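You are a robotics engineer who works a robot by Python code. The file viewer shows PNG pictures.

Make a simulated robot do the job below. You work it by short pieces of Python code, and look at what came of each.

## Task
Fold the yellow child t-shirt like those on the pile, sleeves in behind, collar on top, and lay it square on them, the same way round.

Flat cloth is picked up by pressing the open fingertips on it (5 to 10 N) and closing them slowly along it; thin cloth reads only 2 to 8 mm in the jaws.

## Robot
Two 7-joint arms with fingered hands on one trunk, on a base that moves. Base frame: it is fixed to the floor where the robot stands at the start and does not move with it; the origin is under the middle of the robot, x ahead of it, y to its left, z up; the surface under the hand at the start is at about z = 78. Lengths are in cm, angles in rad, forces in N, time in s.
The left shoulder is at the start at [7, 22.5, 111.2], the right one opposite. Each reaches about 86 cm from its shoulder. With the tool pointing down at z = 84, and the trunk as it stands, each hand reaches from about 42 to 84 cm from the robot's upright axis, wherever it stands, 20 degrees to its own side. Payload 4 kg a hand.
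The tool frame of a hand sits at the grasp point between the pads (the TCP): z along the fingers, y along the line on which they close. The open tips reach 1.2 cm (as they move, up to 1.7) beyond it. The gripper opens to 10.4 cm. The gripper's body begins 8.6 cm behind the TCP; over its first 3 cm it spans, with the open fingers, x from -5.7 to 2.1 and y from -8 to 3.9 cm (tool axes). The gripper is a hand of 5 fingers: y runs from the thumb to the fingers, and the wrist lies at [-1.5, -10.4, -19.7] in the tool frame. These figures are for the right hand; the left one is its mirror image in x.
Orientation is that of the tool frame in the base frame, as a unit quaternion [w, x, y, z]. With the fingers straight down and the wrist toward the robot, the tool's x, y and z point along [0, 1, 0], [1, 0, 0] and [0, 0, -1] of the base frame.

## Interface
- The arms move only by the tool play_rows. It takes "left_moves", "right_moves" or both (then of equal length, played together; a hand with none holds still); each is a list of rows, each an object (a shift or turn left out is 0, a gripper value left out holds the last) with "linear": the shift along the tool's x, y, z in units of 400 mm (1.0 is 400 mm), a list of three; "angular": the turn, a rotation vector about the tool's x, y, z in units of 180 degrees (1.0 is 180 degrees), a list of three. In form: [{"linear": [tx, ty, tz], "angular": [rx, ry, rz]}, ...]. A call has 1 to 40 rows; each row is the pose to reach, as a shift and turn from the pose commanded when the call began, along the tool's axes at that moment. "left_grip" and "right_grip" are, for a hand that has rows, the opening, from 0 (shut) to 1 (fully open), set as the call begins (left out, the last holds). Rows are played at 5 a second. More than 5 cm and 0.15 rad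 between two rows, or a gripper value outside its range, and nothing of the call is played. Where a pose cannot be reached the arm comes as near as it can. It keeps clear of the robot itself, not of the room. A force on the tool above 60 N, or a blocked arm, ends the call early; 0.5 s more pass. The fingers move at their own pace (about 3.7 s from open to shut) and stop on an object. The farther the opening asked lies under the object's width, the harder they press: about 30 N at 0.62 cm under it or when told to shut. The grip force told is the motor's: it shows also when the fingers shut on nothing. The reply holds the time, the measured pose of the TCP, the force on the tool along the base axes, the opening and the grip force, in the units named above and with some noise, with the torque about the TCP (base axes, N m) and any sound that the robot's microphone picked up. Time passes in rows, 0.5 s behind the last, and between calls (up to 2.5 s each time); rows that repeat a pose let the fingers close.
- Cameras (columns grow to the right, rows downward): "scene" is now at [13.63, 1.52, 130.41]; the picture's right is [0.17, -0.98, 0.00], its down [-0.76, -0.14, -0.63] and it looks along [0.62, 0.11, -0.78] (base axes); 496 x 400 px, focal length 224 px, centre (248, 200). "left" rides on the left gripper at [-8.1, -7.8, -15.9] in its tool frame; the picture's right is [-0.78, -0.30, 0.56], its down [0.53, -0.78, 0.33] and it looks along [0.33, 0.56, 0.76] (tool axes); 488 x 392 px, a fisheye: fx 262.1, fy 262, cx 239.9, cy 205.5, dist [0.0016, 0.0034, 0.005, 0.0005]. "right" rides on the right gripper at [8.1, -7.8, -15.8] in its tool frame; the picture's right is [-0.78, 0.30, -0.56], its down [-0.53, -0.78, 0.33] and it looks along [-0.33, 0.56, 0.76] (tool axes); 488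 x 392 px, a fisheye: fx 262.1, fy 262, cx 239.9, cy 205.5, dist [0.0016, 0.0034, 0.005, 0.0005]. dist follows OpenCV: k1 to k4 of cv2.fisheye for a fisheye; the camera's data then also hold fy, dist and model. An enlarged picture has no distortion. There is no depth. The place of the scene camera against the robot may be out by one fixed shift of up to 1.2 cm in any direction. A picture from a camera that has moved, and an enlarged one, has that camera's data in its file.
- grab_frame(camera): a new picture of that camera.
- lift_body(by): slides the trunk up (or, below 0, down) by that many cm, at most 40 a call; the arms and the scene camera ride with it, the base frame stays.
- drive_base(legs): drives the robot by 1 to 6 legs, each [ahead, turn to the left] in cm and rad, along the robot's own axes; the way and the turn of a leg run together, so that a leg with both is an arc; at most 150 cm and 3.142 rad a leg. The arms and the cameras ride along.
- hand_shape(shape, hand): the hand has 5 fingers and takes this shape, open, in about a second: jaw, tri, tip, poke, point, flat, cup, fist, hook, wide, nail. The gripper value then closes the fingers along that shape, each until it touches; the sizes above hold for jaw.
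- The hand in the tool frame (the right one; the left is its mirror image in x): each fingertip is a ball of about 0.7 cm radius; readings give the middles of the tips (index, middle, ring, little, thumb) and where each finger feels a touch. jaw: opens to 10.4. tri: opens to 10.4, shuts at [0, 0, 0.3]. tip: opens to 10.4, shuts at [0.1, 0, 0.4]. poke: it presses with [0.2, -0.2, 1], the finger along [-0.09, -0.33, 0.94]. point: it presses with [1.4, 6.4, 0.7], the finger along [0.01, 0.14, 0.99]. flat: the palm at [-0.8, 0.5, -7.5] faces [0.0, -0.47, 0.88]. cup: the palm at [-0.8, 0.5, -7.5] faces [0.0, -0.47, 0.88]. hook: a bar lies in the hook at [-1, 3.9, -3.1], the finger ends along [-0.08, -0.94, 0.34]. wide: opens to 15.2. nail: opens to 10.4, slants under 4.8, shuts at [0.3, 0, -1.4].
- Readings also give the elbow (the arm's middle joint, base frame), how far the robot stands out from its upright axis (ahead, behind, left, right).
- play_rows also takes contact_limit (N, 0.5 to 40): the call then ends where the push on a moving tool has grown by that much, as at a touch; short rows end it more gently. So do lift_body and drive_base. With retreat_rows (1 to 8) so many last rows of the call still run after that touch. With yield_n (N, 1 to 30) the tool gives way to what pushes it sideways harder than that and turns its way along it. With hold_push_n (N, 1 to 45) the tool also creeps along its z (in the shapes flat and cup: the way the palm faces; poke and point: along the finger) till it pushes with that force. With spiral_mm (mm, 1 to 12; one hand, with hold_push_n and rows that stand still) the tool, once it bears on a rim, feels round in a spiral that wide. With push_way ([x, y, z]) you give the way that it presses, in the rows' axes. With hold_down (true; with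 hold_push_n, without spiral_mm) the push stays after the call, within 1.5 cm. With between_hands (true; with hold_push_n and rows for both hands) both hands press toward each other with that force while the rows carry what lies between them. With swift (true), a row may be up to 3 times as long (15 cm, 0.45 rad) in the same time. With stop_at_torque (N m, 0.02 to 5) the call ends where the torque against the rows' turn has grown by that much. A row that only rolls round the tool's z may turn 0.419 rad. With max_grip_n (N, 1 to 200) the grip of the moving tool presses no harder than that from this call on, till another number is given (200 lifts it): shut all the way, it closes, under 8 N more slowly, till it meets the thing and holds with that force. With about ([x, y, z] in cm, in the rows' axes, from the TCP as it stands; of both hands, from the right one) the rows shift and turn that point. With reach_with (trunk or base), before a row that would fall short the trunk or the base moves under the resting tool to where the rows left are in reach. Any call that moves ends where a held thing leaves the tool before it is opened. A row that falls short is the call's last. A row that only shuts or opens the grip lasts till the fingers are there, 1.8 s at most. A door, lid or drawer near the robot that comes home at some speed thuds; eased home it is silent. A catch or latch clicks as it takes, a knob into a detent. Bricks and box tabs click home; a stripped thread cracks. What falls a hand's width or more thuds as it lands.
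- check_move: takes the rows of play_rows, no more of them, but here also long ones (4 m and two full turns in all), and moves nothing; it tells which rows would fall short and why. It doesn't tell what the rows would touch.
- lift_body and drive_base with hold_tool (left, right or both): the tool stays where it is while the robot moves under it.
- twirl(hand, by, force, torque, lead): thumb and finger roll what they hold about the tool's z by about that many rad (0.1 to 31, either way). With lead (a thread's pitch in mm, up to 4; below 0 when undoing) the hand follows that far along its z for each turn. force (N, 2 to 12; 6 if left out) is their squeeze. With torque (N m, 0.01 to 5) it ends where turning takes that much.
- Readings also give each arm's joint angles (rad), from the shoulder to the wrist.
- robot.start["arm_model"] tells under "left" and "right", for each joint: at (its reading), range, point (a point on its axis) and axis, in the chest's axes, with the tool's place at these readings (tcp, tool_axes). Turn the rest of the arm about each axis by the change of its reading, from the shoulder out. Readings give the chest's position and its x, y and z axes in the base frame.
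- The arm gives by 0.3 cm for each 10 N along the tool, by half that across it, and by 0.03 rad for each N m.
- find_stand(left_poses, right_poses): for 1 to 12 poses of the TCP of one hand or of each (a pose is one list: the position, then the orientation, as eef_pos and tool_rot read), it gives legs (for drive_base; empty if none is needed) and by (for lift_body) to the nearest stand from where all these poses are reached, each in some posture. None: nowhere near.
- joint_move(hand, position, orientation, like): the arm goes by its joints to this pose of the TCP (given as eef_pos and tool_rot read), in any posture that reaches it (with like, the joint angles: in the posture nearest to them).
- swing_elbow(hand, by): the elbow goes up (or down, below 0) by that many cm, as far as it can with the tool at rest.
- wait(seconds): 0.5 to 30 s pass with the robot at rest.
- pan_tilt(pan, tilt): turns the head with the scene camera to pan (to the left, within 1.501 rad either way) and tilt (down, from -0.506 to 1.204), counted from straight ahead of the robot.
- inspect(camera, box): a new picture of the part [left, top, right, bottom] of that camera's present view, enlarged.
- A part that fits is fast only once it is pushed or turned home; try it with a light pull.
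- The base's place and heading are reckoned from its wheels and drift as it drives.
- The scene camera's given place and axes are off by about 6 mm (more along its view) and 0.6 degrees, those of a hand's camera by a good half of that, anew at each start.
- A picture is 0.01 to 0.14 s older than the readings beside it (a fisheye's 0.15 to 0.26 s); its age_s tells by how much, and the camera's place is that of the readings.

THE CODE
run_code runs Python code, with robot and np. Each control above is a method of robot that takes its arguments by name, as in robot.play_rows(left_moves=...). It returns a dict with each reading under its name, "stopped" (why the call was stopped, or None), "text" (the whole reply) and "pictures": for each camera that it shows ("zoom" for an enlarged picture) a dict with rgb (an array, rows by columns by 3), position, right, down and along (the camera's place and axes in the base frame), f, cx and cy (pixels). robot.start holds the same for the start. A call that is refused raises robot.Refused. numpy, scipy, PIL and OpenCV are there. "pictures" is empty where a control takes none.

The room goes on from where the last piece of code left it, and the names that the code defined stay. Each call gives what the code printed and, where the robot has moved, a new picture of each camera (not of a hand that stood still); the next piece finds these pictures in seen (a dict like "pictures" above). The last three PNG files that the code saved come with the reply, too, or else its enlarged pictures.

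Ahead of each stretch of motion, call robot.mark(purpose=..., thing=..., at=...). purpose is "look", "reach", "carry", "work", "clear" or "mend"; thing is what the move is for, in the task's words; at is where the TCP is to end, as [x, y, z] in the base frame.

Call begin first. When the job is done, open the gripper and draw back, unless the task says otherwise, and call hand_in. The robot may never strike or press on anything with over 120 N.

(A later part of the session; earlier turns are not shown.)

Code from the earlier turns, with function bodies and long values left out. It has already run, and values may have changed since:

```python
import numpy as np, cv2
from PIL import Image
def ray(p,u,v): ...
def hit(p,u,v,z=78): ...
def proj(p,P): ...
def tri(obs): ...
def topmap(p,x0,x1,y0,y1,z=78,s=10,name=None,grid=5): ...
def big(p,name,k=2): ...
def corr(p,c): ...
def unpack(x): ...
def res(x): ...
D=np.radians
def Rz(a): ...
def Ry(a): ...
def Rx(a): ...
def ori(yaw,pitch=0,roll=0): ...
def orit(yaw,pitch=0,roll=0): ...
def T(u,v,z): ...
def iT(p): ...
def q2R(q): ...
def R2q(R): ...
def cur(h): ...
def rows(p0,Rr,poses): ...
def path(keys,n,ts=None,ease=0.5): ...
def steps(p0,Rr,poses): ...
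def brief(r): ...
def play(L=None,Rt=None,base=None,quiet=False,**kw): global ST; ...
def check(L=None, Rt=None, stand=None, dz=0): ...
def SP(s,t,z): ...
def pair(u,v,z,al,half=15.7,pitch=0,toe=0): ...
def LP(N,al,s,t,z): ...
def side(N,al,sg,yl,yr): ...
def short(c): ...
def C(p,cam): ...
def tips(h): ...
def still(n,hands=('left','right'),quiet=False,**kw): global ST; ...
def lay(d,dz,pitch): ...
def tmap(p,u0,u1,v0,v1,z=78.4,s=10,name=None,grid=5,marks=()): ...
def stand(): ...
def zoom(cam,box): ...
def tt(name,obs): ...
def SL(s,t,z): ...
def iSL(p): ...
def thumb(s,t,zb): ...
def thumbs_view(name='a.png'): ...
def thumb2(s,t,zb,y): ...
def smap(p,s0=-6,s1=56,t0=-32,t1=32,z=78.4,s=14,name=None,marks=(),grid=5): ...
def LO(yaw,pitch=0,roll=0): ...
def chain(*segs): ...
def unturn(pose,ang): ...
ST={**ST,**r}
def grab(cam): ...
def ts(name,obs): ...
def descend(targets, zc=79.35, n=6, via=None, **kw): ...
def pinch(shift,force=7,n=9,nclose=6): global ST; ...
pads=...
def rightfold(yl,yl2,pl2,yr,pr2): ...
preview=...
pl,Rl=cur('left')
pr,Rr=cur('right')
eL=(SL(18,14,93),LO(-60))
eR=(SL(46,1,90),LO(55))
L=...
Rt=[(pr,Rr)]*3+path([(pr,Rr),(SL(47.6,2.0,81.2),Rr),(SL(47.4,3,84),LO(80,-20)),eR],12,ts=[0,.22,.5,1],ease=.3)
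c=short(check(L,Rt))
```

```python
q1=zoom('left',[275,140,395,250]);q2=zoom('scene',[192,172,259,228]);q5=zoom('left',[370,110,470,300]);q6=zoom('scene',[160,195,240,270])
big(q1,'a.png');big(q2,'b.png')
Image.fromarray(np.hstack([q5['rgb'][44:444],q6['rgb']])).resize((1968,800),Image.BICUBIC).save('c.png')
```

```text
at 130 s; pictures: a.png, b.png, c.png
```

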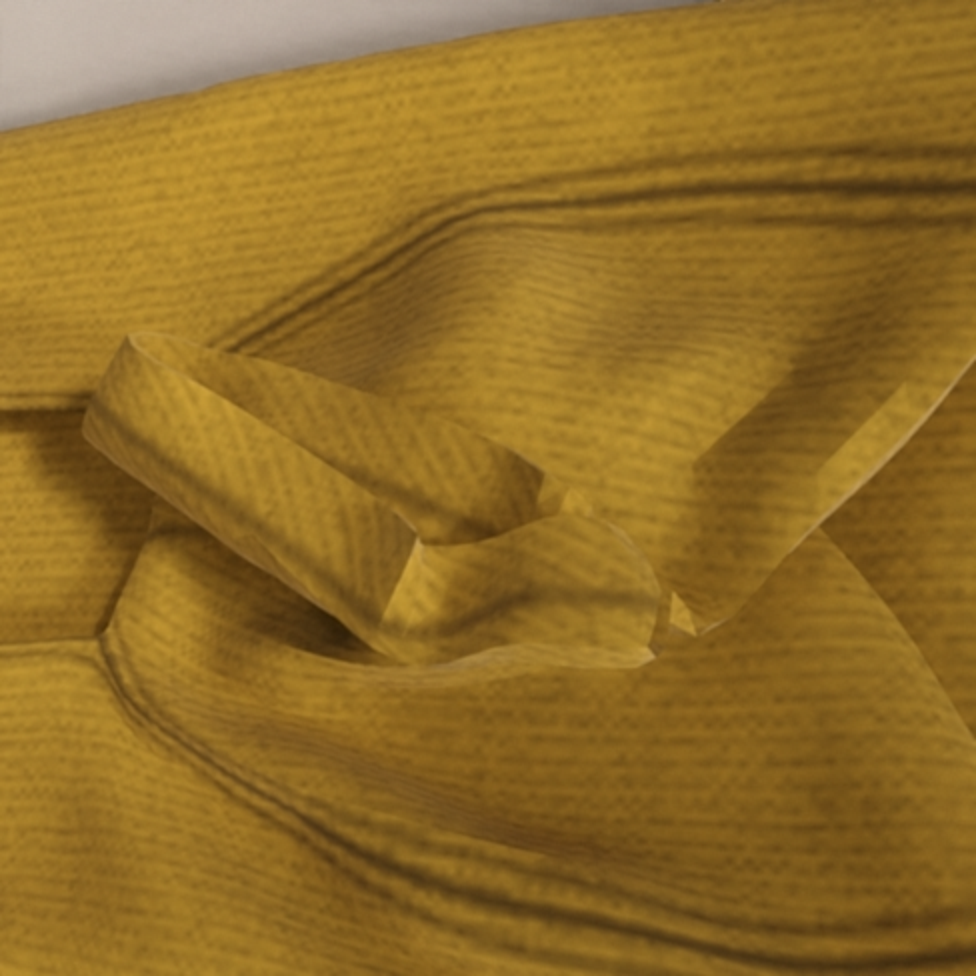

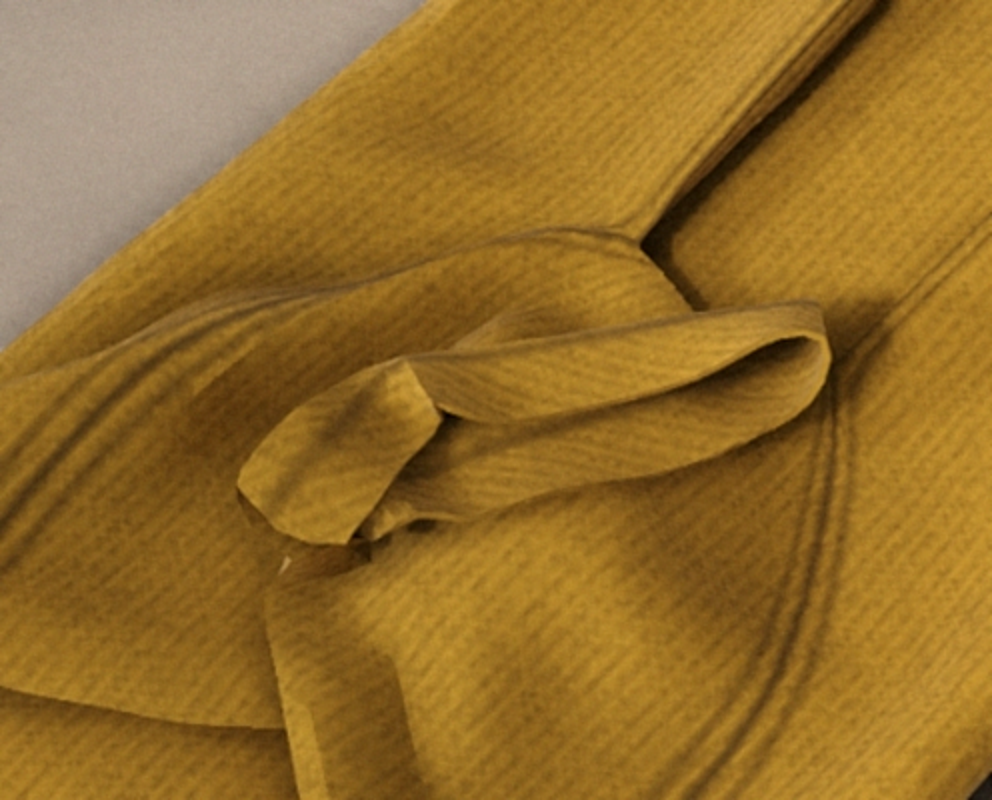

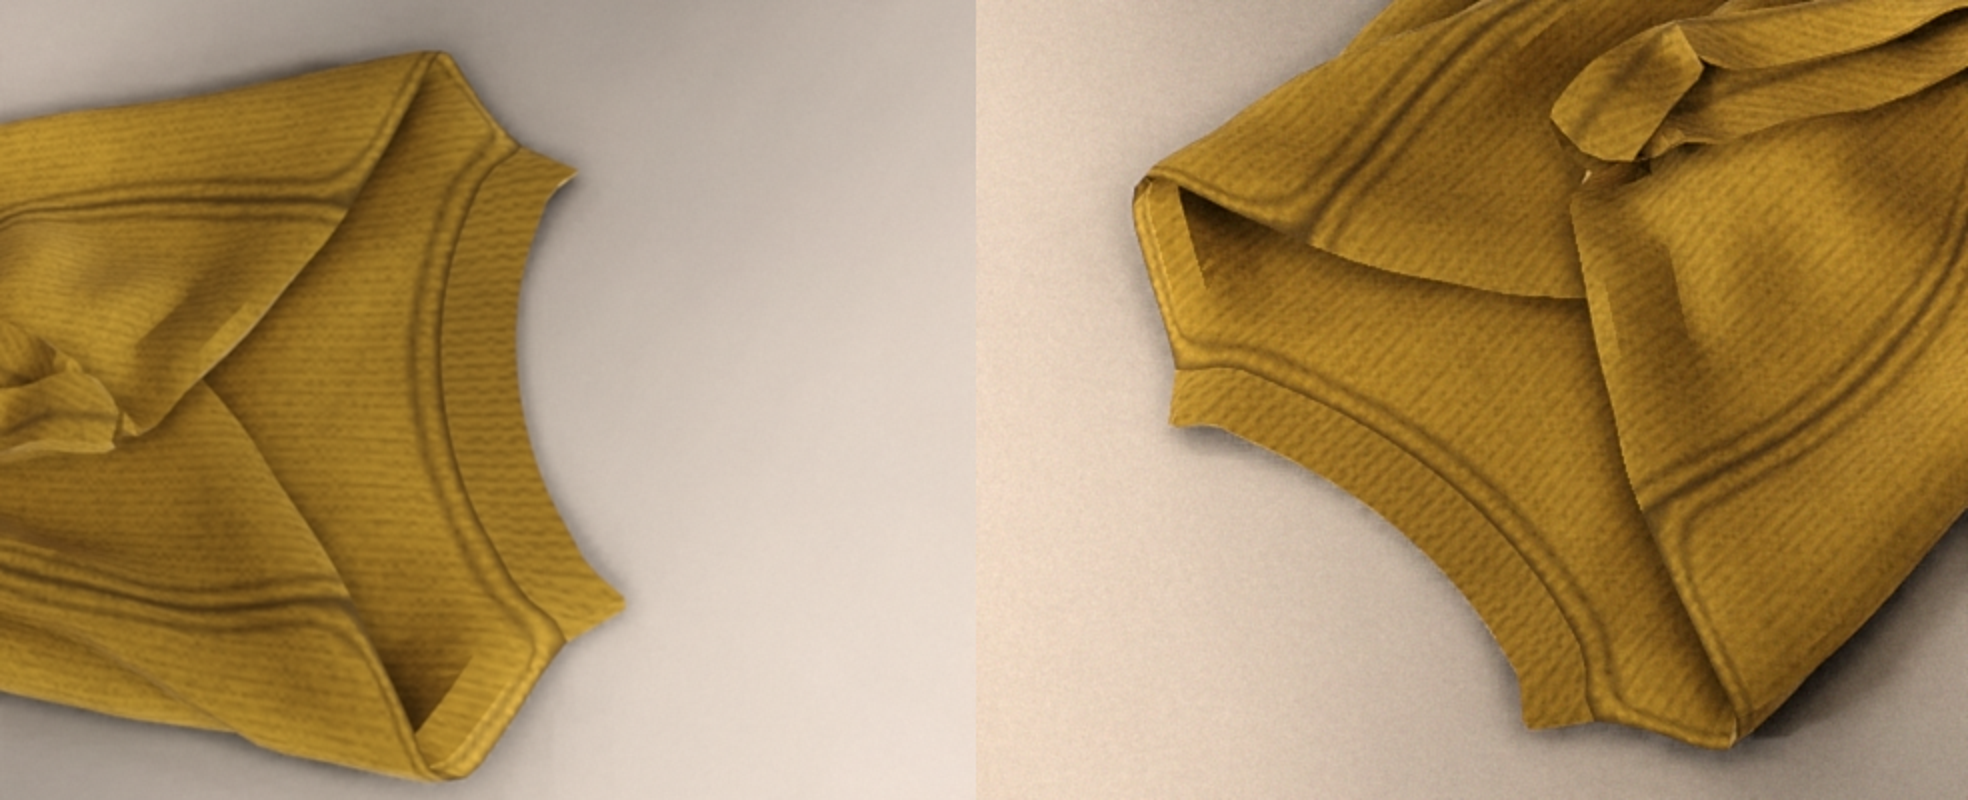

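```python
ts('cuff bottom',[(q1,131/2,335/2),(q2,825/2,340/2)])
ts('rim mid',[(q1,420/2,545/2),(q2,442/2,415/2)])
ts('rim top',[(q1,655/2,655/2),(q2,238/2,487/2)])
ts('left pit',[(q1,102/2,637/2),(q2,640/2,243/2)])
ts('L shoulder',[(q5,432/2,772/2+44),(q6,(1150-976)/2,172/2)])
ts('R shoulder',[(q5,435/2,52/2+44),(q6,(1735-976)/2,742/2)])
ts('L seam',[(q5,350/2,600/2+44),(q6,(1305-976)/2,240/2)])
ts('R seam',[(q5,348/2,208/2+44),(q6,(1640-976)/2,507/2)])
ts('L tip',[(q5,626/2,603/2+44),(q6,(1171-976)/2,425/2)])
ts('R tip',[(q5,578/2,174/2+44),(q6,(1526-976)/2,728/2)])
def tc(s): return 5.3-0.044*(s-3)
def halffold(yl,yr,pe,hw=7.0):
    ks=[(47.3,85,0),(47.3,79.4,0),(44,88,3),(36,96,8),(25,98.5,12),(14,94,pe*.7),(6.3,82.5,pe)]
    L=[(SL(s,tc(s)+hw,z),LO(yl,p)) for s,z,p in ks];Rt=[(SL(s,tc(s)-hw,z),LO(yr,p)) for s,z,p in ks]
    return L,Rt
def short2(c): return ' || '.join(l[:120] for l in c['text'].split('\n') if 'fingertips' not in l)
for st in ((22.7,4.7,20),(22.7,4.7,10),(22.7,4.7,0),(18,2,10),(18,2,0)):
  for yl,yr in ((-25,30),(-12,42)):
    print(st,yl,yr,short2(check(*halffold(yl,yr,20),stand=st)))
```

```text
cuff bottom [19.768  1.385 81.437] [0.12 0.12]
rim mid [14.456  6.04  81.487] [0.14 0.14]
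rim top [11.136  8.03  81.504] [0.2 0.2]
left pit [20.944  6.542 79.221] [0.15 0.15]
L shoulder [ 5.055 15.612 80.226] [0.26 0.26]
R shoulder [ 2.646 -4.097 79.154] [0.06 0.06]
L seam [ 6.115 11.717 79.414] [0.16 0.16]
R seam [ 5.26   0.749 79.733] [0.15 0.15]
L tip [ 1.022 11.361 78.527] [0.2 0.2]
R tip [ 0.311  0.04  78.394] [0.17 0.17]
(22.7, 4.7, 20) -25 30 left hand would fall short: row 1, 2, 3 (row 1: the arm is stretched; short by 8.7 cm and 0.349 rad; another posture of 
(22.7, 4.7, 20) -12 42 left hand would fall short: row 1, 2, 3 (row 1: the arm is stretched; short by 5.9 cm and 0.297 rad; another posture of 
(22.7, 4.7, 10) -25 30 left hand would fall short: row 1, 2 (row 1: the arm is stretched; short by 1.9 cm and 0.087 rad; another posture of the || right hand would fall short: row 7 (row 7: the arm would meet the robot's body; short by 2.2 cm and 0.017 rad; the last 
(22.7, 4.7, 10) -12 42 right hand would fall short: row 7 (row 7: the arm would meet the robot's body; short by 0.9 cm and 0.0 rad; the last po
(22.7, 4.7, 0) -25 30 right hand would fall short: row 7 (row 7: the arm would meet the robot's body; short by 4.8 cm and 0.035 rad; the last 
(22.7, 4.7, 0) -12 42 right hand would fall short: row 7 (row 7: the arm would meet the robot's body; short by 2.7 cm and 0.017 rad; the last 
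(18, 2, 10) -25 30 left hand would fall short: row 1, 2, 3 (row 1: the arm is stretched; short by 10.9 cm and 0.401 rad; another posture of
(18, 2, 10) -12 42 left hand would fall short: row 1, 2, 3 (row 1: joint 4 at its end (1 is at the shoulder); short by 7.8 cm and 0.349 rad
(18, 2, 0) -25 30 left hand would fall short: row 1, 2 (row 1: the arm is stretched; short by 3.7 cm and 0.122 rad; another posture of the
(18, 2, 0) -12 42 left hand would fall short: row 2 (row 2: the arm is stretched; short by 3.6 cm and 0.0 rad; another posture of the arm
at 130 s; pictures: scene
```

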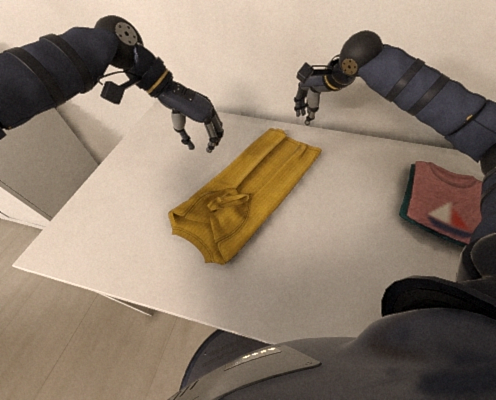

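```python
def halffold(yl,yr,pe,dyl=0,dyr=0,hw=6.8):
    ks=[(47.3,85,0,0),(47.3,79.4,0,0),(44,88,3,0),(36,96,8,.2),(25,98.5,12,.5),(14,94,pe*.7,.8),(6.8,82.5,pe,1)]
    L=[(SL(s,tc(s)+hw,z),LO(yl+dyl*f,p)) for s,z,p,f in ks];Rt=[(SL(s,tc(s)-hw,z),LO(yr+dyr*f,p)) for s,z,p,f in ks]
    return L,Rt
for hd in (12,8):
  for a in ((-12,35,10,0,10),(-12,35,25,0,20),(-15,30,10,-10,15),(-15,30,30,-10,30)):
    print(hd,a,short2(check(*halffold(*a),stand=(22.7,4.7,hd))))
```

```text
12 (-12, 35, 10, 0, 10) left hand would fall short: row 2 (row 2: the arm is stretched; short by 4.6 cm and 0.0 rad; another posture of the arm 
12 (-12, 35, 25, 0, 20) left hand would fall short: row 2 (row 2: the arm is stretched; short by 4.6 cm and 0.0 rad; another posture of the arm 
12 (-15, 30, 10, -10, 15) left hand would fall short: row 1, 2 (row 1: the arm is stretched; short by 0.7 cm and 0.035 rad; another posture of the
12 (-15, 30, 30, -10, 30) left hand would fall short: row 1, 2 (row 1: the arm is stretched; short by 0.7 cm and 0.035 rad; another posture of the
8 (-12, 35, 10, 0, 10) every row is in reach
8 (-12, 35, 25, 0, 20) every row is in reach
8 (-15, 30, 10, -10, 15) every row is in reach
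8 (-15, 30, 30, -10, 30) every row is in reach
at 130 s; pictures: scene
```

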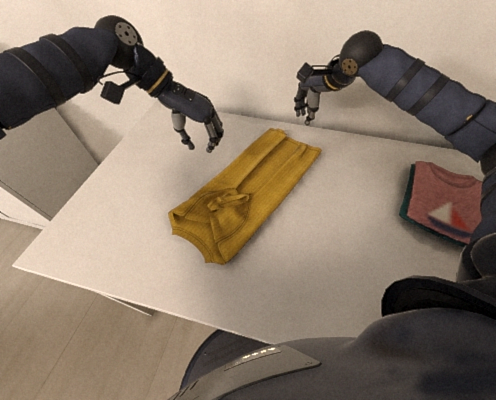

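```python
tL=(SL(47.0,10.1,79.4),LO(-15));tR=(SL(46.6,-3.5,79.4),LO(28))
robot.mark(purpose='reach',thing='hem end of the yellow t-shirt',at=tR[0].tolist())
r=robot.drive_base(legs=[[0,float(D(6.5-stand()[1]))]],hold_tool='both');ST={**ST,**r};print(r['stopped'],stand())
r=robot.pan_tilt(pan=0.1,tilt=0.95);ST={**ST,**r}
pl,Rl=cur('left');pr,Rr=cur('right')
L=path([(pl,Rl),(tL[0]+[0,0,8]+T(-5,2,0),LO(-20)),(tL[0]+[0,0,3.5],tL[1])],14,ts=[0,.7,1]);Rt=path([(pr,Rr),(tR[0]+[0,0,6],tR[1]),(tR[0]+[0,0,3.5],tR[1])],14,ts=[0,.7,1])
c=short(check(L+[tL],Rt+[tR]));print(c,steps(pl,Rl,L))
if 'every row' in c:
    r=play(L,Rt,left_grip=0.27,right_grip=0.27);preview(z=78.7)
```

```text
None (array([22.954,  5.159]), np.float64(6.528393451540525))
every row is in reach (np.float64(3.0829408121265667), 0.08902874656052229)
stopped: None
left pos [97.61, -11.67, 82.84] table [96.665 17.885 82.84 ] F [-0.7, -0.2, 0.8] w 2.86 gf 0.1 elbow [67.0, 14.6, 108.2]
right pos [89.02, -22.19, 82.9] table [91.592  5.286 82.9  ] F [-0.4, 1.9, -1.8] w 2.83 gf 0.0 elbow [53.0, -39.3, 98.1]
base [23.45, -1.9, -0.188] chest [23.34, -2.1, 111.23]
  | left_fingertips: [[-0.61, 2.12, 0.39], [1.1, 2.22, 0.36], [2.63, 2.13, -0.1], [4.3, 2.41, -1.24], [0.06, -2.12, 0.31]]
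  | right_fingertips: [[0.61, 2.04, 0.37], [-1.13, 2.06, 0.44], [-2.84, 2.13, -0.06], [-4.3, 2.32, -1.23], [-0.06, -2.23, 0.33]]
  | left joints allow a turn about the tool's z of: [0.175, -1.396]
  | right joints allow a turn about the tool's z of: [1.396, -1.571]
at 140 s; pictures: scene, right, left, a.png
```

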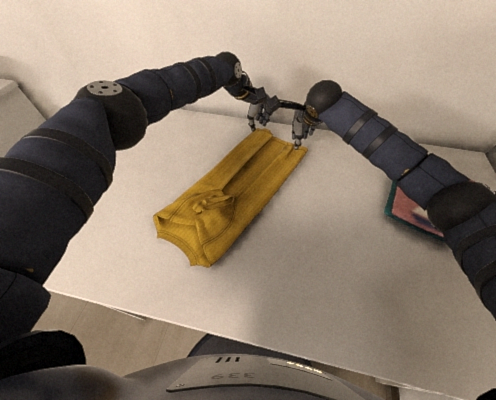

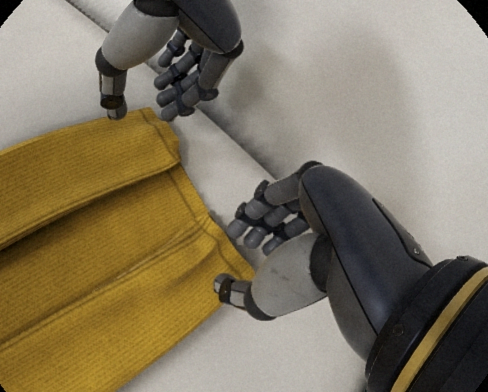

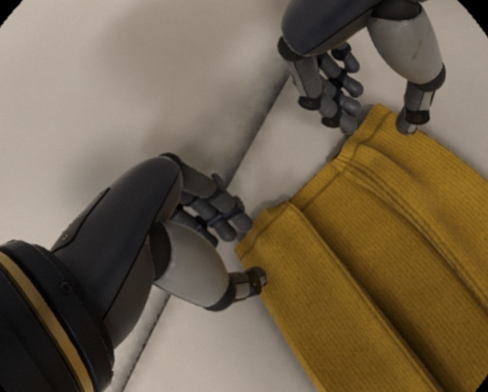

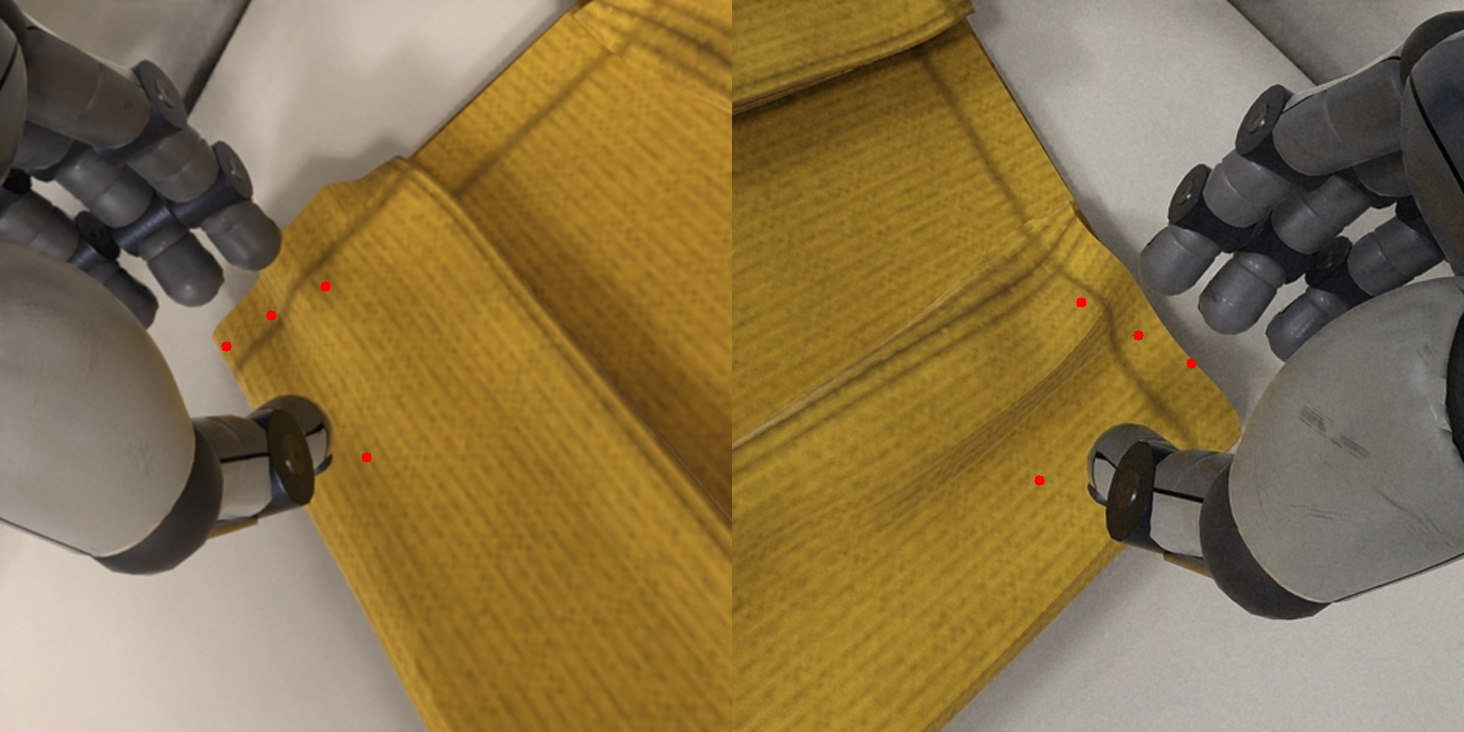

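```python
tL=(SL(47.0,10.1,79.4),LO(-15));tR=(SL(46.7,-3.5,79.4),LO(28))
r=descend({'left':tL,'right':tR},n=3,zc=79.45)
if r is not None:
    robot.mark(purpose='work',thing='pinch the hem end of the yellow t-shirt',at=tR[0].tolist())
    r=pinch({'left':-1.3,'right':-1.3},n=8,nclose=5)
    pads()
    for h in ('left','right'): print(iSL(cur(h)[0]))
```

```text
stopped in row 6 (left hand): the force on the tool changed by as much as was asked; the commanded pose now lies on the row's line, as far along as the tool got {'left': (array([46.898, 10.157, 79.63 ]), [0.3, 1.1, 2.3]), 'right': (array([46.689, -3.529, 79.67 ]), [0.0, 0.2, 0.2])}
{'left': (array([46.912, 10.155, 79.51 ]), [2.7, 0.1, 6.2]), 'right': (array([46.701, -3.495, 79.56 ]), [0.1, 0.2, 6.4])}
stopped: None
left pos [96.64, -10.61, 79.59] table [95.423 18.608 79.59 ] F [-0.3, 0.6, 6.7] w 0.0 gf 30.0 elbow [67.0, 16.1, 106.5]
right pos [87.77, -22.01, 79.66] table [90.345  5.086 79.66 ] F [-0.3, 0.7, 7.2] w 0.0 gf 29.9 elbow [52.0, -39.5, 96.5]
base [23.44, -1.9, -0.188] chest [23.15, -2.05, 111.32]
  | left_mean force: [1.2, -1.75, 8.44]
  | left_fingertips: [[-0.71, 0.66, 0.51], [1.1, 0.14, 0.5], [2.81, 0.01, 0.0], [4.31, 0.17, -1.24], [-0.11, -0.66, 0.4]]
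  | right_mean force: [0.65, 0.56, 8.46]
  | right_fingertips: [[0.71, 0.46, 0.48], [-0.61, 0.53, 0.38], [-2.76, -0.02, 0.02], [-4.24, 0.25, -1.18], [0.15, -0.81, 0.38]]
  | left joints allow a turn about the tool's z of: [0.175, -1.396]
  | right joints allow a turn about the tool's z of: [1.396, -1.571]
[45.639 10.341 79.59 ]
[45.491 -4.102 79.66 ]
at 147 s; pictures: scene, right, left, a.png
```

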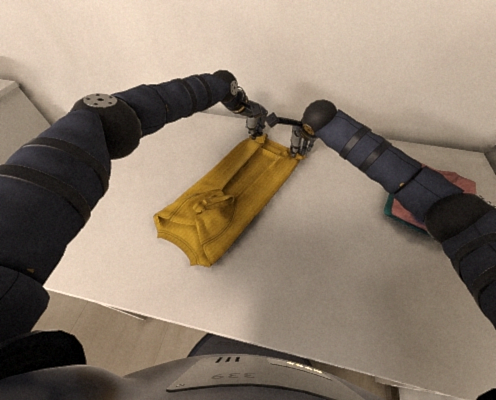

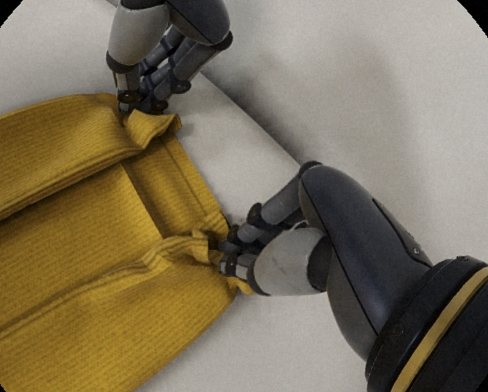

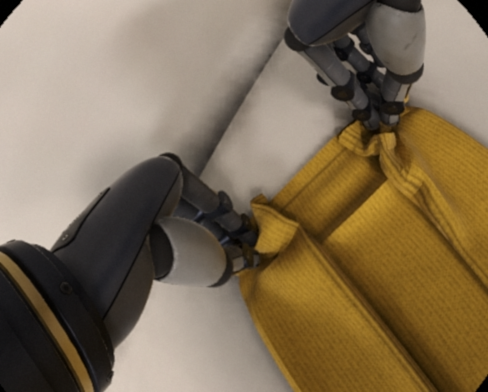

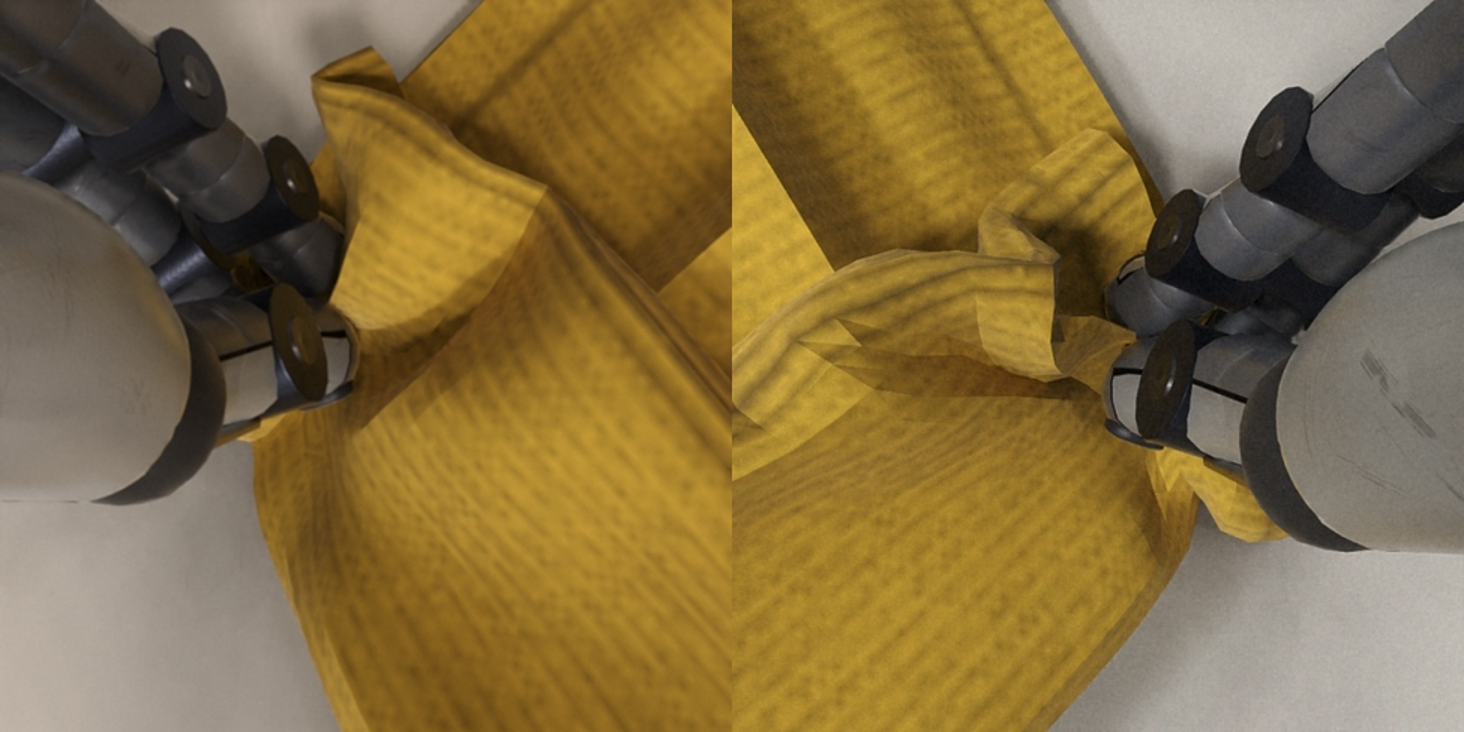

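```python
pl,Rl=cur('left');pr,Rr=cur('right')
def tc(s): return 3.12+(45.5-s)*0.056
ks=[(43.5,85.5,2,0),(37,92.5,6,.15),(26.5,95.3,12,.45),(16,91.5,19,.75),(8.9,82.4,25,1)]
kL=[(pl,Rl)]+[(SL(s+.1+.45*f,tc(s)+7.2,z),LO(-15-3*f,p)) for s,z,p,f in ks]
kR=[(pr,Rr)]+[(SL(s-.05-.45*f,tc(s)-7.2,z),LO(28+22*f,p)) for s,z,p,f in ks]
tsx=[0,.13,.31,.53,.76,1]
L=path(kL,24,ts=tsx);Rt=path(kR,24,ts=tsx)
c=check(L,Rt);print(c['text'],steps(pl,Rl,L),steps(pr,Rr,Rt))
robot.mark(purpose='work',thing='fold the yellow t-shirt in half',at=kR[-1][0].tolist())
if 'every row' in c['text']:
    r=play(L,Rt)
    sc=zoom('scene',[135,140,315,290]);big(sc,'b.png');smap(sc,-6,36,-15,25,name='a.png',z=79.5,s=20)
```

```text
every row is in reach
left fingertips at the last pose, as now bent (base frame): [[69.2, 12.0, 82.0], [70.3, 13.4, 81.7], [71.5, 14.6, 82.1], [72.6, 15.7, 83.3], [69.0, 13.3, 81.5]]
right fingertips at the last pose, as now bent (base frame): [[60.1, 2.8, 81.8], [60.3, 1.2, 81.7], [60.1, -0.6, 82.0], [60.2, -2.2, 83.2], [59.1, 2.0, 81.4]] (np.float64(2.630674221613925), 0.027622260309401424) (np.float64(2.6954101438225613), 0.03764348296500361)
stopped: None
left pos [69.3, 13.1, 82.16] table [62.269 33.115 82.16 ] F [0.8, 0.4, 3.7] w 0.0 gf 29.7 elbow [43.6, 50.5, 109.9]
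right pos [59.56, 2.07, 82.01] table [56.25  19.688 82.01 ] F [-0.3, 0.9, -0.5] w 0.0 gf 30.0 elbow [51.0, -32.9, 91.0]
base [23.45, -1.9, -0.188] chest [23.34, -2.06, 111.26]
  | left_fingertips: [[-0.72, 0.78, 0.52], [1.1, 0.14, 0.5], [2.81, 0.01, 0.0], [4.31, 0.17, -1.24], [-0.07, -0.47, 0.28]]
  | right_fingertips: [[0.71, 0.46, 0.48], [-0.95, 0.34, 0.39], [-2.68, -0.11, 0.05], [-4.24, 0.25, -1.18], [0.11, -0.63, 0.38]]
  | left joints allow a turn about the tool's z of: [0.0, 0.0]
  | right joints allow a turn about the tool's z of: [0.175, -2.094]
at 156 s; pictures: scene, right, left, b.png, a.png
```

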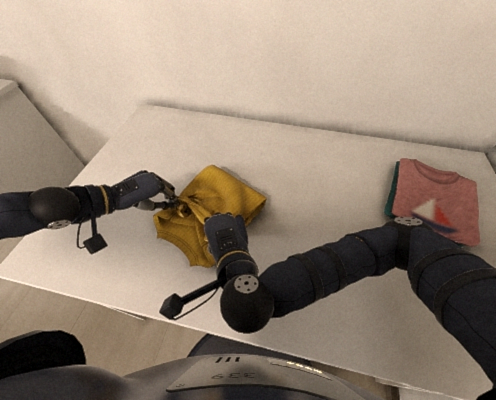

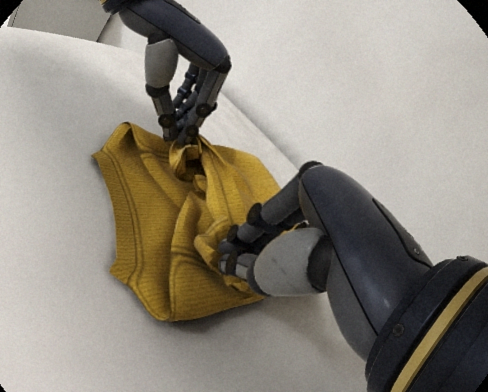

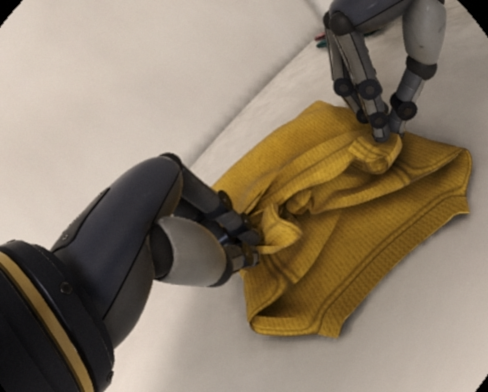

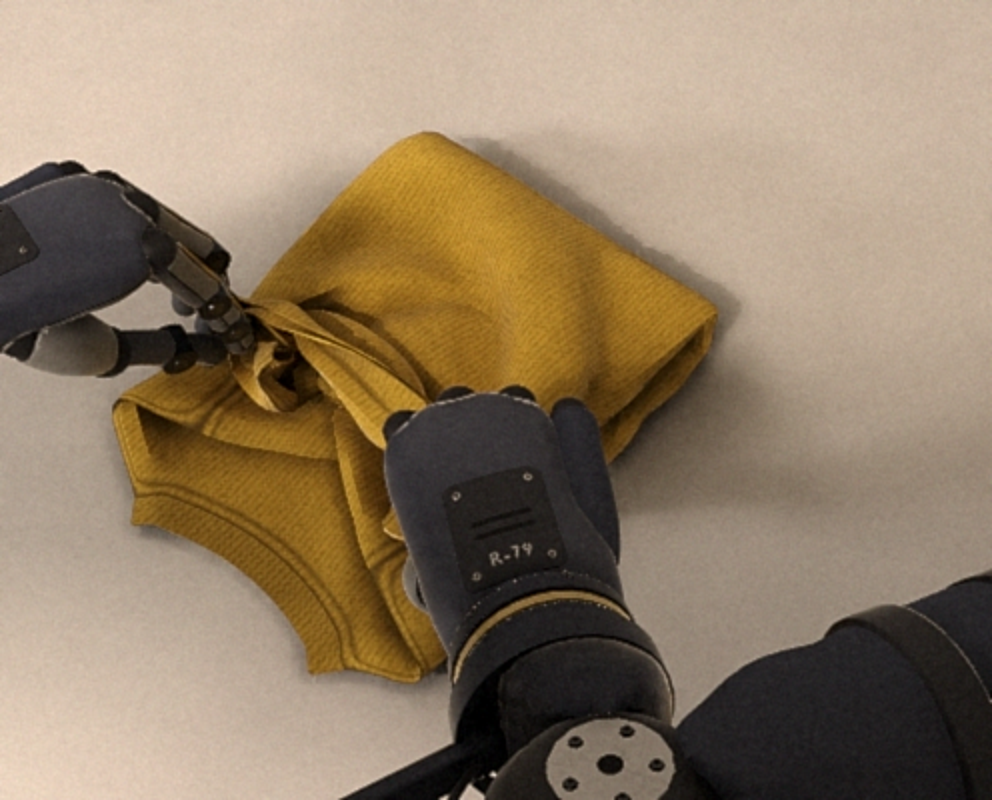

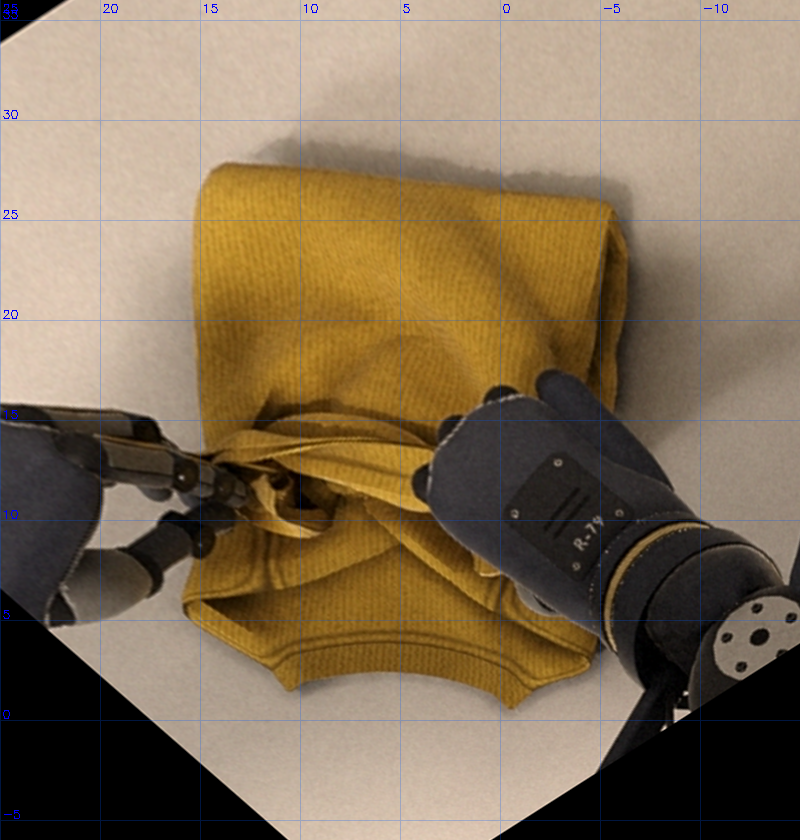

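```python
pl,Rl=cur('left');pr,Rr=cur('right');print(iSL(pl),iSL(pr))
for (yl,ple,yr,pre) in ((-10,35,55,35),(-10,30,55,28),(-12,25,52,25)):
    eL=(SL(7.0,12.5,82.2),LO(yl,ple));eR=(SL(6.7,-1.9,82.0),LO(yr,pre))
    L=path([(pl,Rl),eL],4);Rt=path([(pr,Rr),eR],4)
    uL=(SL(9,15,91),LO(-15,5));uR=(SL(9,-4,91),LO(45,5))
    L2=[eL]*3+path([eL,(eL[0]+SL(-1.3,0,1.5)-SL(0,0,0),eL[1]),uL],9,ts=[0,.3,1],ease=.3)
    R2=[eR]*3+path([eR,(eR[0]+SL(-1.3,0,1.5)-SL(0,0,0),eR[1]),uR],9,ts=[0,.3,1],ease=.3)
    c=short(check(L+L2,Rt+R2));print(ple,c)
    if 'every row' in c: break
if 'every row' in c:
    robot.mark(purpose='work',thing='fold the yellow t-shirt in half',at=eR[0].tolist())
    r=play(L,Rt,quiet=True)
    robot.mark(purpose='clear',thing='hem end of the yellow t-shirt',at=uR[0].tolist())
    r=play(L2,R2,base={'left':eL,'right':eR},left_grip=0.3,right_grip=0.3)
    sc=zoom('scene',[135,140,315,290]);big(sc,'b.png');smap(sc,-6,36,-15,25,name='a.png',z=79.5,s=20)
```

```text
[ 9.522 12.634 82.16 ] [ 8.459 -2.042 82.01 ]
35 right hand would fall short: row 3, 4, 5, 6, 7, 8, 9, 10, 11, 12 (row 3: the arm would meet the robot's body; short by 0.7 cm and 0.087 rad; another posture of the arm re
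30 right hand would fall short: row 4, 5, 6, 7, 8, 9, 10, 11 (row 4: the arm would meet the robot's body; short by 0.4 cm and 0.017 rad; another posture of the arm reaches t
25 right hand would fall short: row 8, 9, 10, 11 (row 8: the arm would meet the robot's body; short by 0.9 cm and 0.0 rad; another posture of the arm reaches the last pose;
at 159 s; pictures: scene
```

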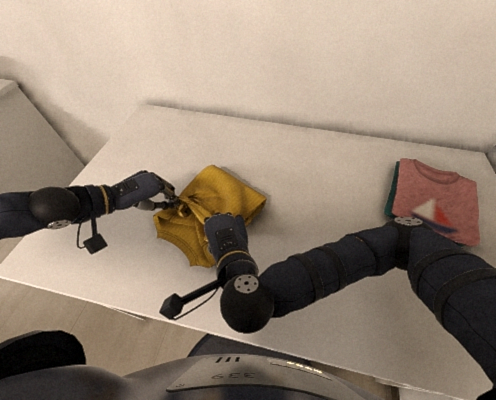

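```python
u0,hd0=stand()
def rel(yl,ple,yr,pre):
    eL=(SL(7.0,12.5,82.2),LO(yl,ple));eR=(SL(6.7,-1.9,82.0),LO(yr,pre))
    return [cur('left'),eL,(SL(4.5,12.5,83.5),eL[1]),(SL(9,15,91),LO(-15,5))],[cur('right'),eR,(SL(4.2,-1.9,83.3),eR[1]),(SL(9,-4,91),LO(45,5))]
for d,hd in ((0,20),(-6,12),(-9,8),(-12,6.5)):
    m=D((hd0+hd)/2);st=(u0[0]+d*np.cos(m),u0[1]+d*np.sin(m),hd)
    for a in ((-15,35,35,35),(-15,48,25,48)):
        print(d,hd,a,short2(check(*rel(*a),stand=st)))
```

```text
0 20 (-15, 35, 35, 35) right hand would fall short: row 2, 3, 4 (row 2: the arm would meet the robot's body; short by 1.4 cm and 0.244 rad; ano
0 20 (-15, 48, 25, 48) right hand would fall short: row 2, 3, 4 (row 2: the arm would meet the robot's body; short by 1.5 cm and 0.524 rad; ano
-6 12 (-15, 35, 35, 35) every row is in reach
-6 12 (-15, 48, 25, 48) right hand would fall short: row 4 (row 4: the arm would meet the robot's body; short by 8.6 cm and 0.768 rad; another p
-9 8 (-15, 35, 35, 35) every row is in reach
-9 8 (-15, 48, 25, 48) every row is in reach
-12 6.5 (-15, 35, 35, 35) every row is in reach
-12 6.5 (-15, 48, 25, 48) every row is in reach
at 159 s; pictures: scene
```

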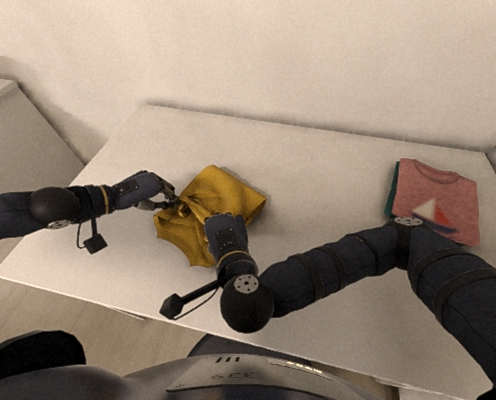

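```python
robot.mark(purpose='work',thing='fold the yellow t-shirt in half',at=SL(6.7,-1.9,82.3).tolist())
r=robot.drive_base(legs=[[-10,0]],hold_tool='both');ST={**ST,**r};brief(r);print(stand())
pl,Rl=cur('left');pr,Rr=cur('right');print(iSL(pl),iSL(pr))
eL=(SL(7.0,12.5,82.5),LO(-15,44));eR=(SL(6.6,-1.9,82.4),LO(30,44))
L=path([(pl,Rl),eL],6);Rt=path([(pr,Rr),eR],6)
c=short(check(L,Rt));print(c,steps(pr,Rr,Rt))
if 'every row' in c and not r['stopped'] and ST['right_elbow'][2]>88:
    r=play(L,Rt,contact_limit=14)
    sc=zoom('scene',[135,125,315,275]);big(sc,'b.png')
```

```text
stopped: None
left pos [69.18, 13.1, 82.06] table [62.155 33.08  82.06 ] F [-2.6, 0.5, 1.4] w 0.0 gf 30.1 elbow [43.1, 47.9, 112.8]
right pos [59.52, 2.09, 81.97] table [56.206 19.695 81.97 ] F [-0.6, 1.6, -0.5] w 0.0 gf 30.5 elbow [42.1, -34.3, 94.0]
base [13.56, -0.17, -0.189] chest [13.45, -0.12, 111.24]
  | left_fingertips: [[-0.72, 0.78, 0.52], [1.1, 0.14, 0.5], [2.81, 0.01, 0.0], [4.31, 0.17, -1.24], [-0.07, -0.47, 0.28]]
  | right_fingertips: [[0.71, 0.46, 0.48], [-0.95, 0.34, 0.39], [-2.68, -0.11, 0.05], [-4.24, 0.25, -1.18], [0.11, -0.63, 0.38]]
(array([12.997,  3.87 ]), np.float64(6.471097672027443))
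[ 9.427 12.562 82.06 ] [ 8.415 -2.05  81.97 ]
every row is in reach (np.float64(0.38111626134264626), 0.09837477931554671)
stopped: None
left pos [67.22, 14.56, 82.53] table [59.849 33.891 82.53 ] F [-0.2, 1.5, 1.1] w 0.0 gf 30.2 elbow [38.7, 50.4, 108.4]
right pos [58.09, 3.31, 82.39] table [54.478 20.435 82.39 ] F [0.5, 0.1, -1.2] w 0.0 gf 30.1 elbow [39.7, -26.4, 88.3]
base [13.57, -0.17, -0.189] chest [13.39, -0.14, 111.24]
  | left_fingertips: [[-0.7, 0.91, 0.62], [1.1, 0.14, 0.5], [2.81, 0.01, 0.0], [4.31, 0.17, -1.24], [-0.07, -0.47, 0.28]]
  | right_fingertips: [[0.71, 0.46, 0.48], [-0.95, 0.34, 0.39], [-2.68, -0.11, 0.05], [-4.24, 0.25, -1.18], [0.11, -0.63, 0.38]]
  | left joints allow a turn about the tool's z of: [4.363, -1.222]
  | right joints allow a turn about the tool's z of: [0.524, -2.269]
at 165 s; pictures: scene, right, left, b.png
```

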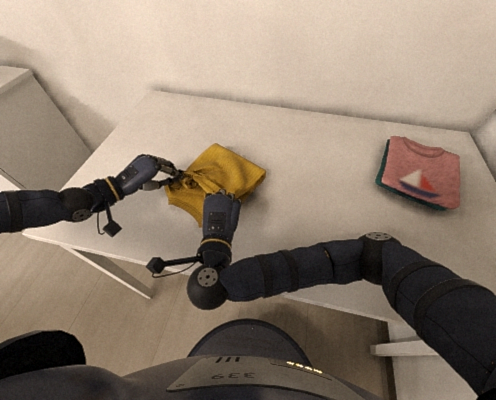

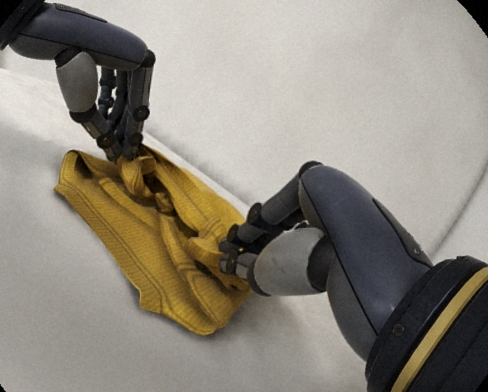

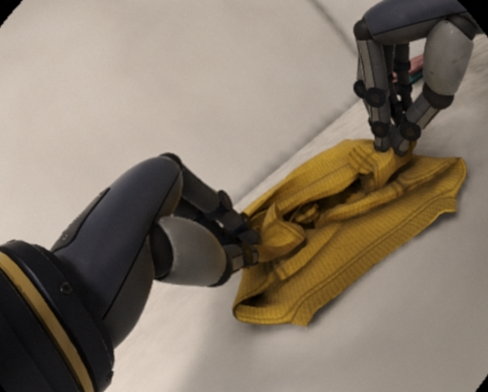

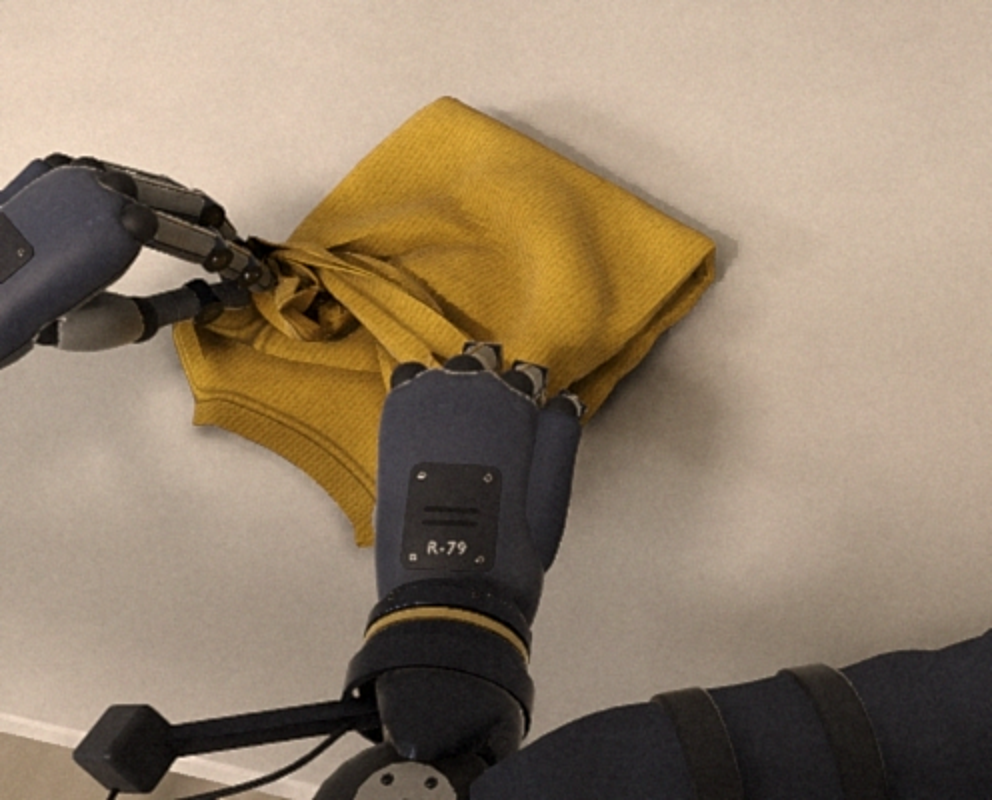

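```python
pl,Rl=cur('left');pr,Rr=cur('right')
uL=(SL(11,15,91),LO(-15,0));uR=(SL(11,-4,91),LO(30,0))
def off(ds,dt,dz): return SL(ds,dt,dz)-SL(0,0,0)
L=[(pl+off(0,0,z),Rl) for z in (.1,.3,.5)];Rt=[(pr+off(0,0,z),Rr) for z in (.1,.3,.5)]
L+=path([L[-1],(pl+off(-2.2,.3,1.3),LO(-15,40)),(pl+off(-2,1,4.5),LO(-15,26)),uL],11,ts=[0,.25,.55,1],ease=.3)
Rt+=path([Rt[-1],(pr+off(-2.2,-.5,1.3),LO(30,40)),(pr+off(-2,-1,4.5),LO(30,26)),uR],11,ts=[0,.25,.55,1],ease=.3)
c=short(check(L,Rt));print(c,steps(pr,Rr,Rt))
robot.mark(purpose='clear',thing='hem end of the yellow t-shirt',at=uR[0].tolist())
if 'every row' in c:
    r=play(L,Rt,left_grip=0.3,right_grip=0.3)
    sc=zoom('scene',[150,130,290,245]);big(sc,'b.png');smap(sc,-6,36,-15,25,name='a.png',z=79.5,s=20)
```

```text
right hand would fall short: row 13, 14 (row 13: the arm would meet the robot's body; short by 1.7 cm and 0.07 rad; another posture of the arm reaches the last pose; with (np.float64(1.80490388164009), 0.10394755000774966)
at 168 s; pictures: scene
```

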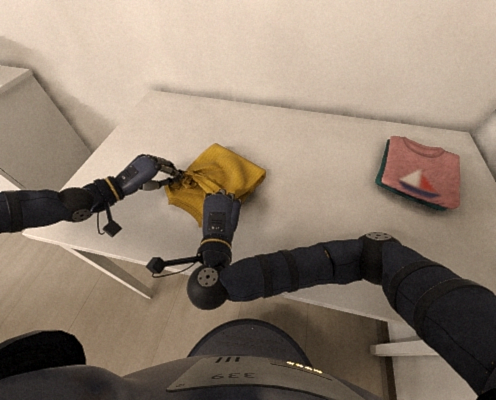

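```python
pl,Rl=cur('left');pr,Rr=cur('right')
for yr,pe,tr in ((35,10,-6.5),(45,15,-7),(30,20,-8)):
    uL=(SL(11,16,91),LO(-20,pe));uR=(SL(11,tr,91),LO(yr,pe))
    L=[(pl+off(0,0,z),Rl) for z in (.1,.3,.5)];Rt=[(pr+off(0,0,z),Rr) for z in (.1,.3,.5)]
    L+=path([L[-1],(pl+off(-2.2,.3,1.3),LO(-15,40)),(pl+off(-2,1,4.5),LO(-15,28)),uL],11,ts=[0,.25,.55,1],ease=.3)
    Rt+=path([Rt[-1],(pr+off(-2.2,-.5,1.3),LO(30,40)),(pr+off(-2,-1.5,4.5),LO(30,28)),uR],11,ts=[0,.25,.55,1],ease=.3)
    c=short(check(L,Rt));print(c,steps(pr,Rr,Rt))
    if 'every row' in c: break
robot.mark(purpose='clear',thing='hem end of the yellow t-shirt',at=uR[0].tolist())
if 'every row' in c:
    r=play(L,Rt,left_grip=0.3,right_grip=0.3)
    sc=zoom('scene',[150,130,290,245]);big(sc,'b.png');smap(sc,-6,36,-15,25,name='a.png',z=79.5,s=20)
```

```text
every row is in reach (np.float64(1.8888147223887986), 0.07466643632349496)
stopped: None
left pos [72.44, 14.88, 91.04] table [64.738 35.749 91.04 ] F [-0.3, 0.2, 2.6] w 3.0 gf 0.1 elbow [43.4, 47.5, 114.5]
right pos [58.89, -3.02, 91.09] table [57.124 14.629 91.09 ] F [0.1, 0.2, -1.2] w 3.05 gf 0.1 elbow [40.9, -28.4, 89.9]
base [13.57, -0.17, -0.189] chest [13.39, -0.13, 111.21]
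  | left_fingertips: [[-0.6, 2.25, 0.34], [1.04, 2.33, 0.43], [2.73, 2.3, 0.04], [4.36, 2.51, -1.24], [0.0, -2.41, 0.27]]
  | right_fingertips: [[0.58, 2.28, 0.29], [-1.08, 2.2, 0.36], [-2.76, 2.25, 0.09], [-4.28, 2.45, -1.2], [0.05, -2.37, 0.29]]
  | left joints allow a turn about the tool's z of: [5.934, 0.0]
  | right joints allow a turn about the tool's z of: [0.0, -4.363]
at 178 s; pictures: scene, right, left, b.png, a.png
```

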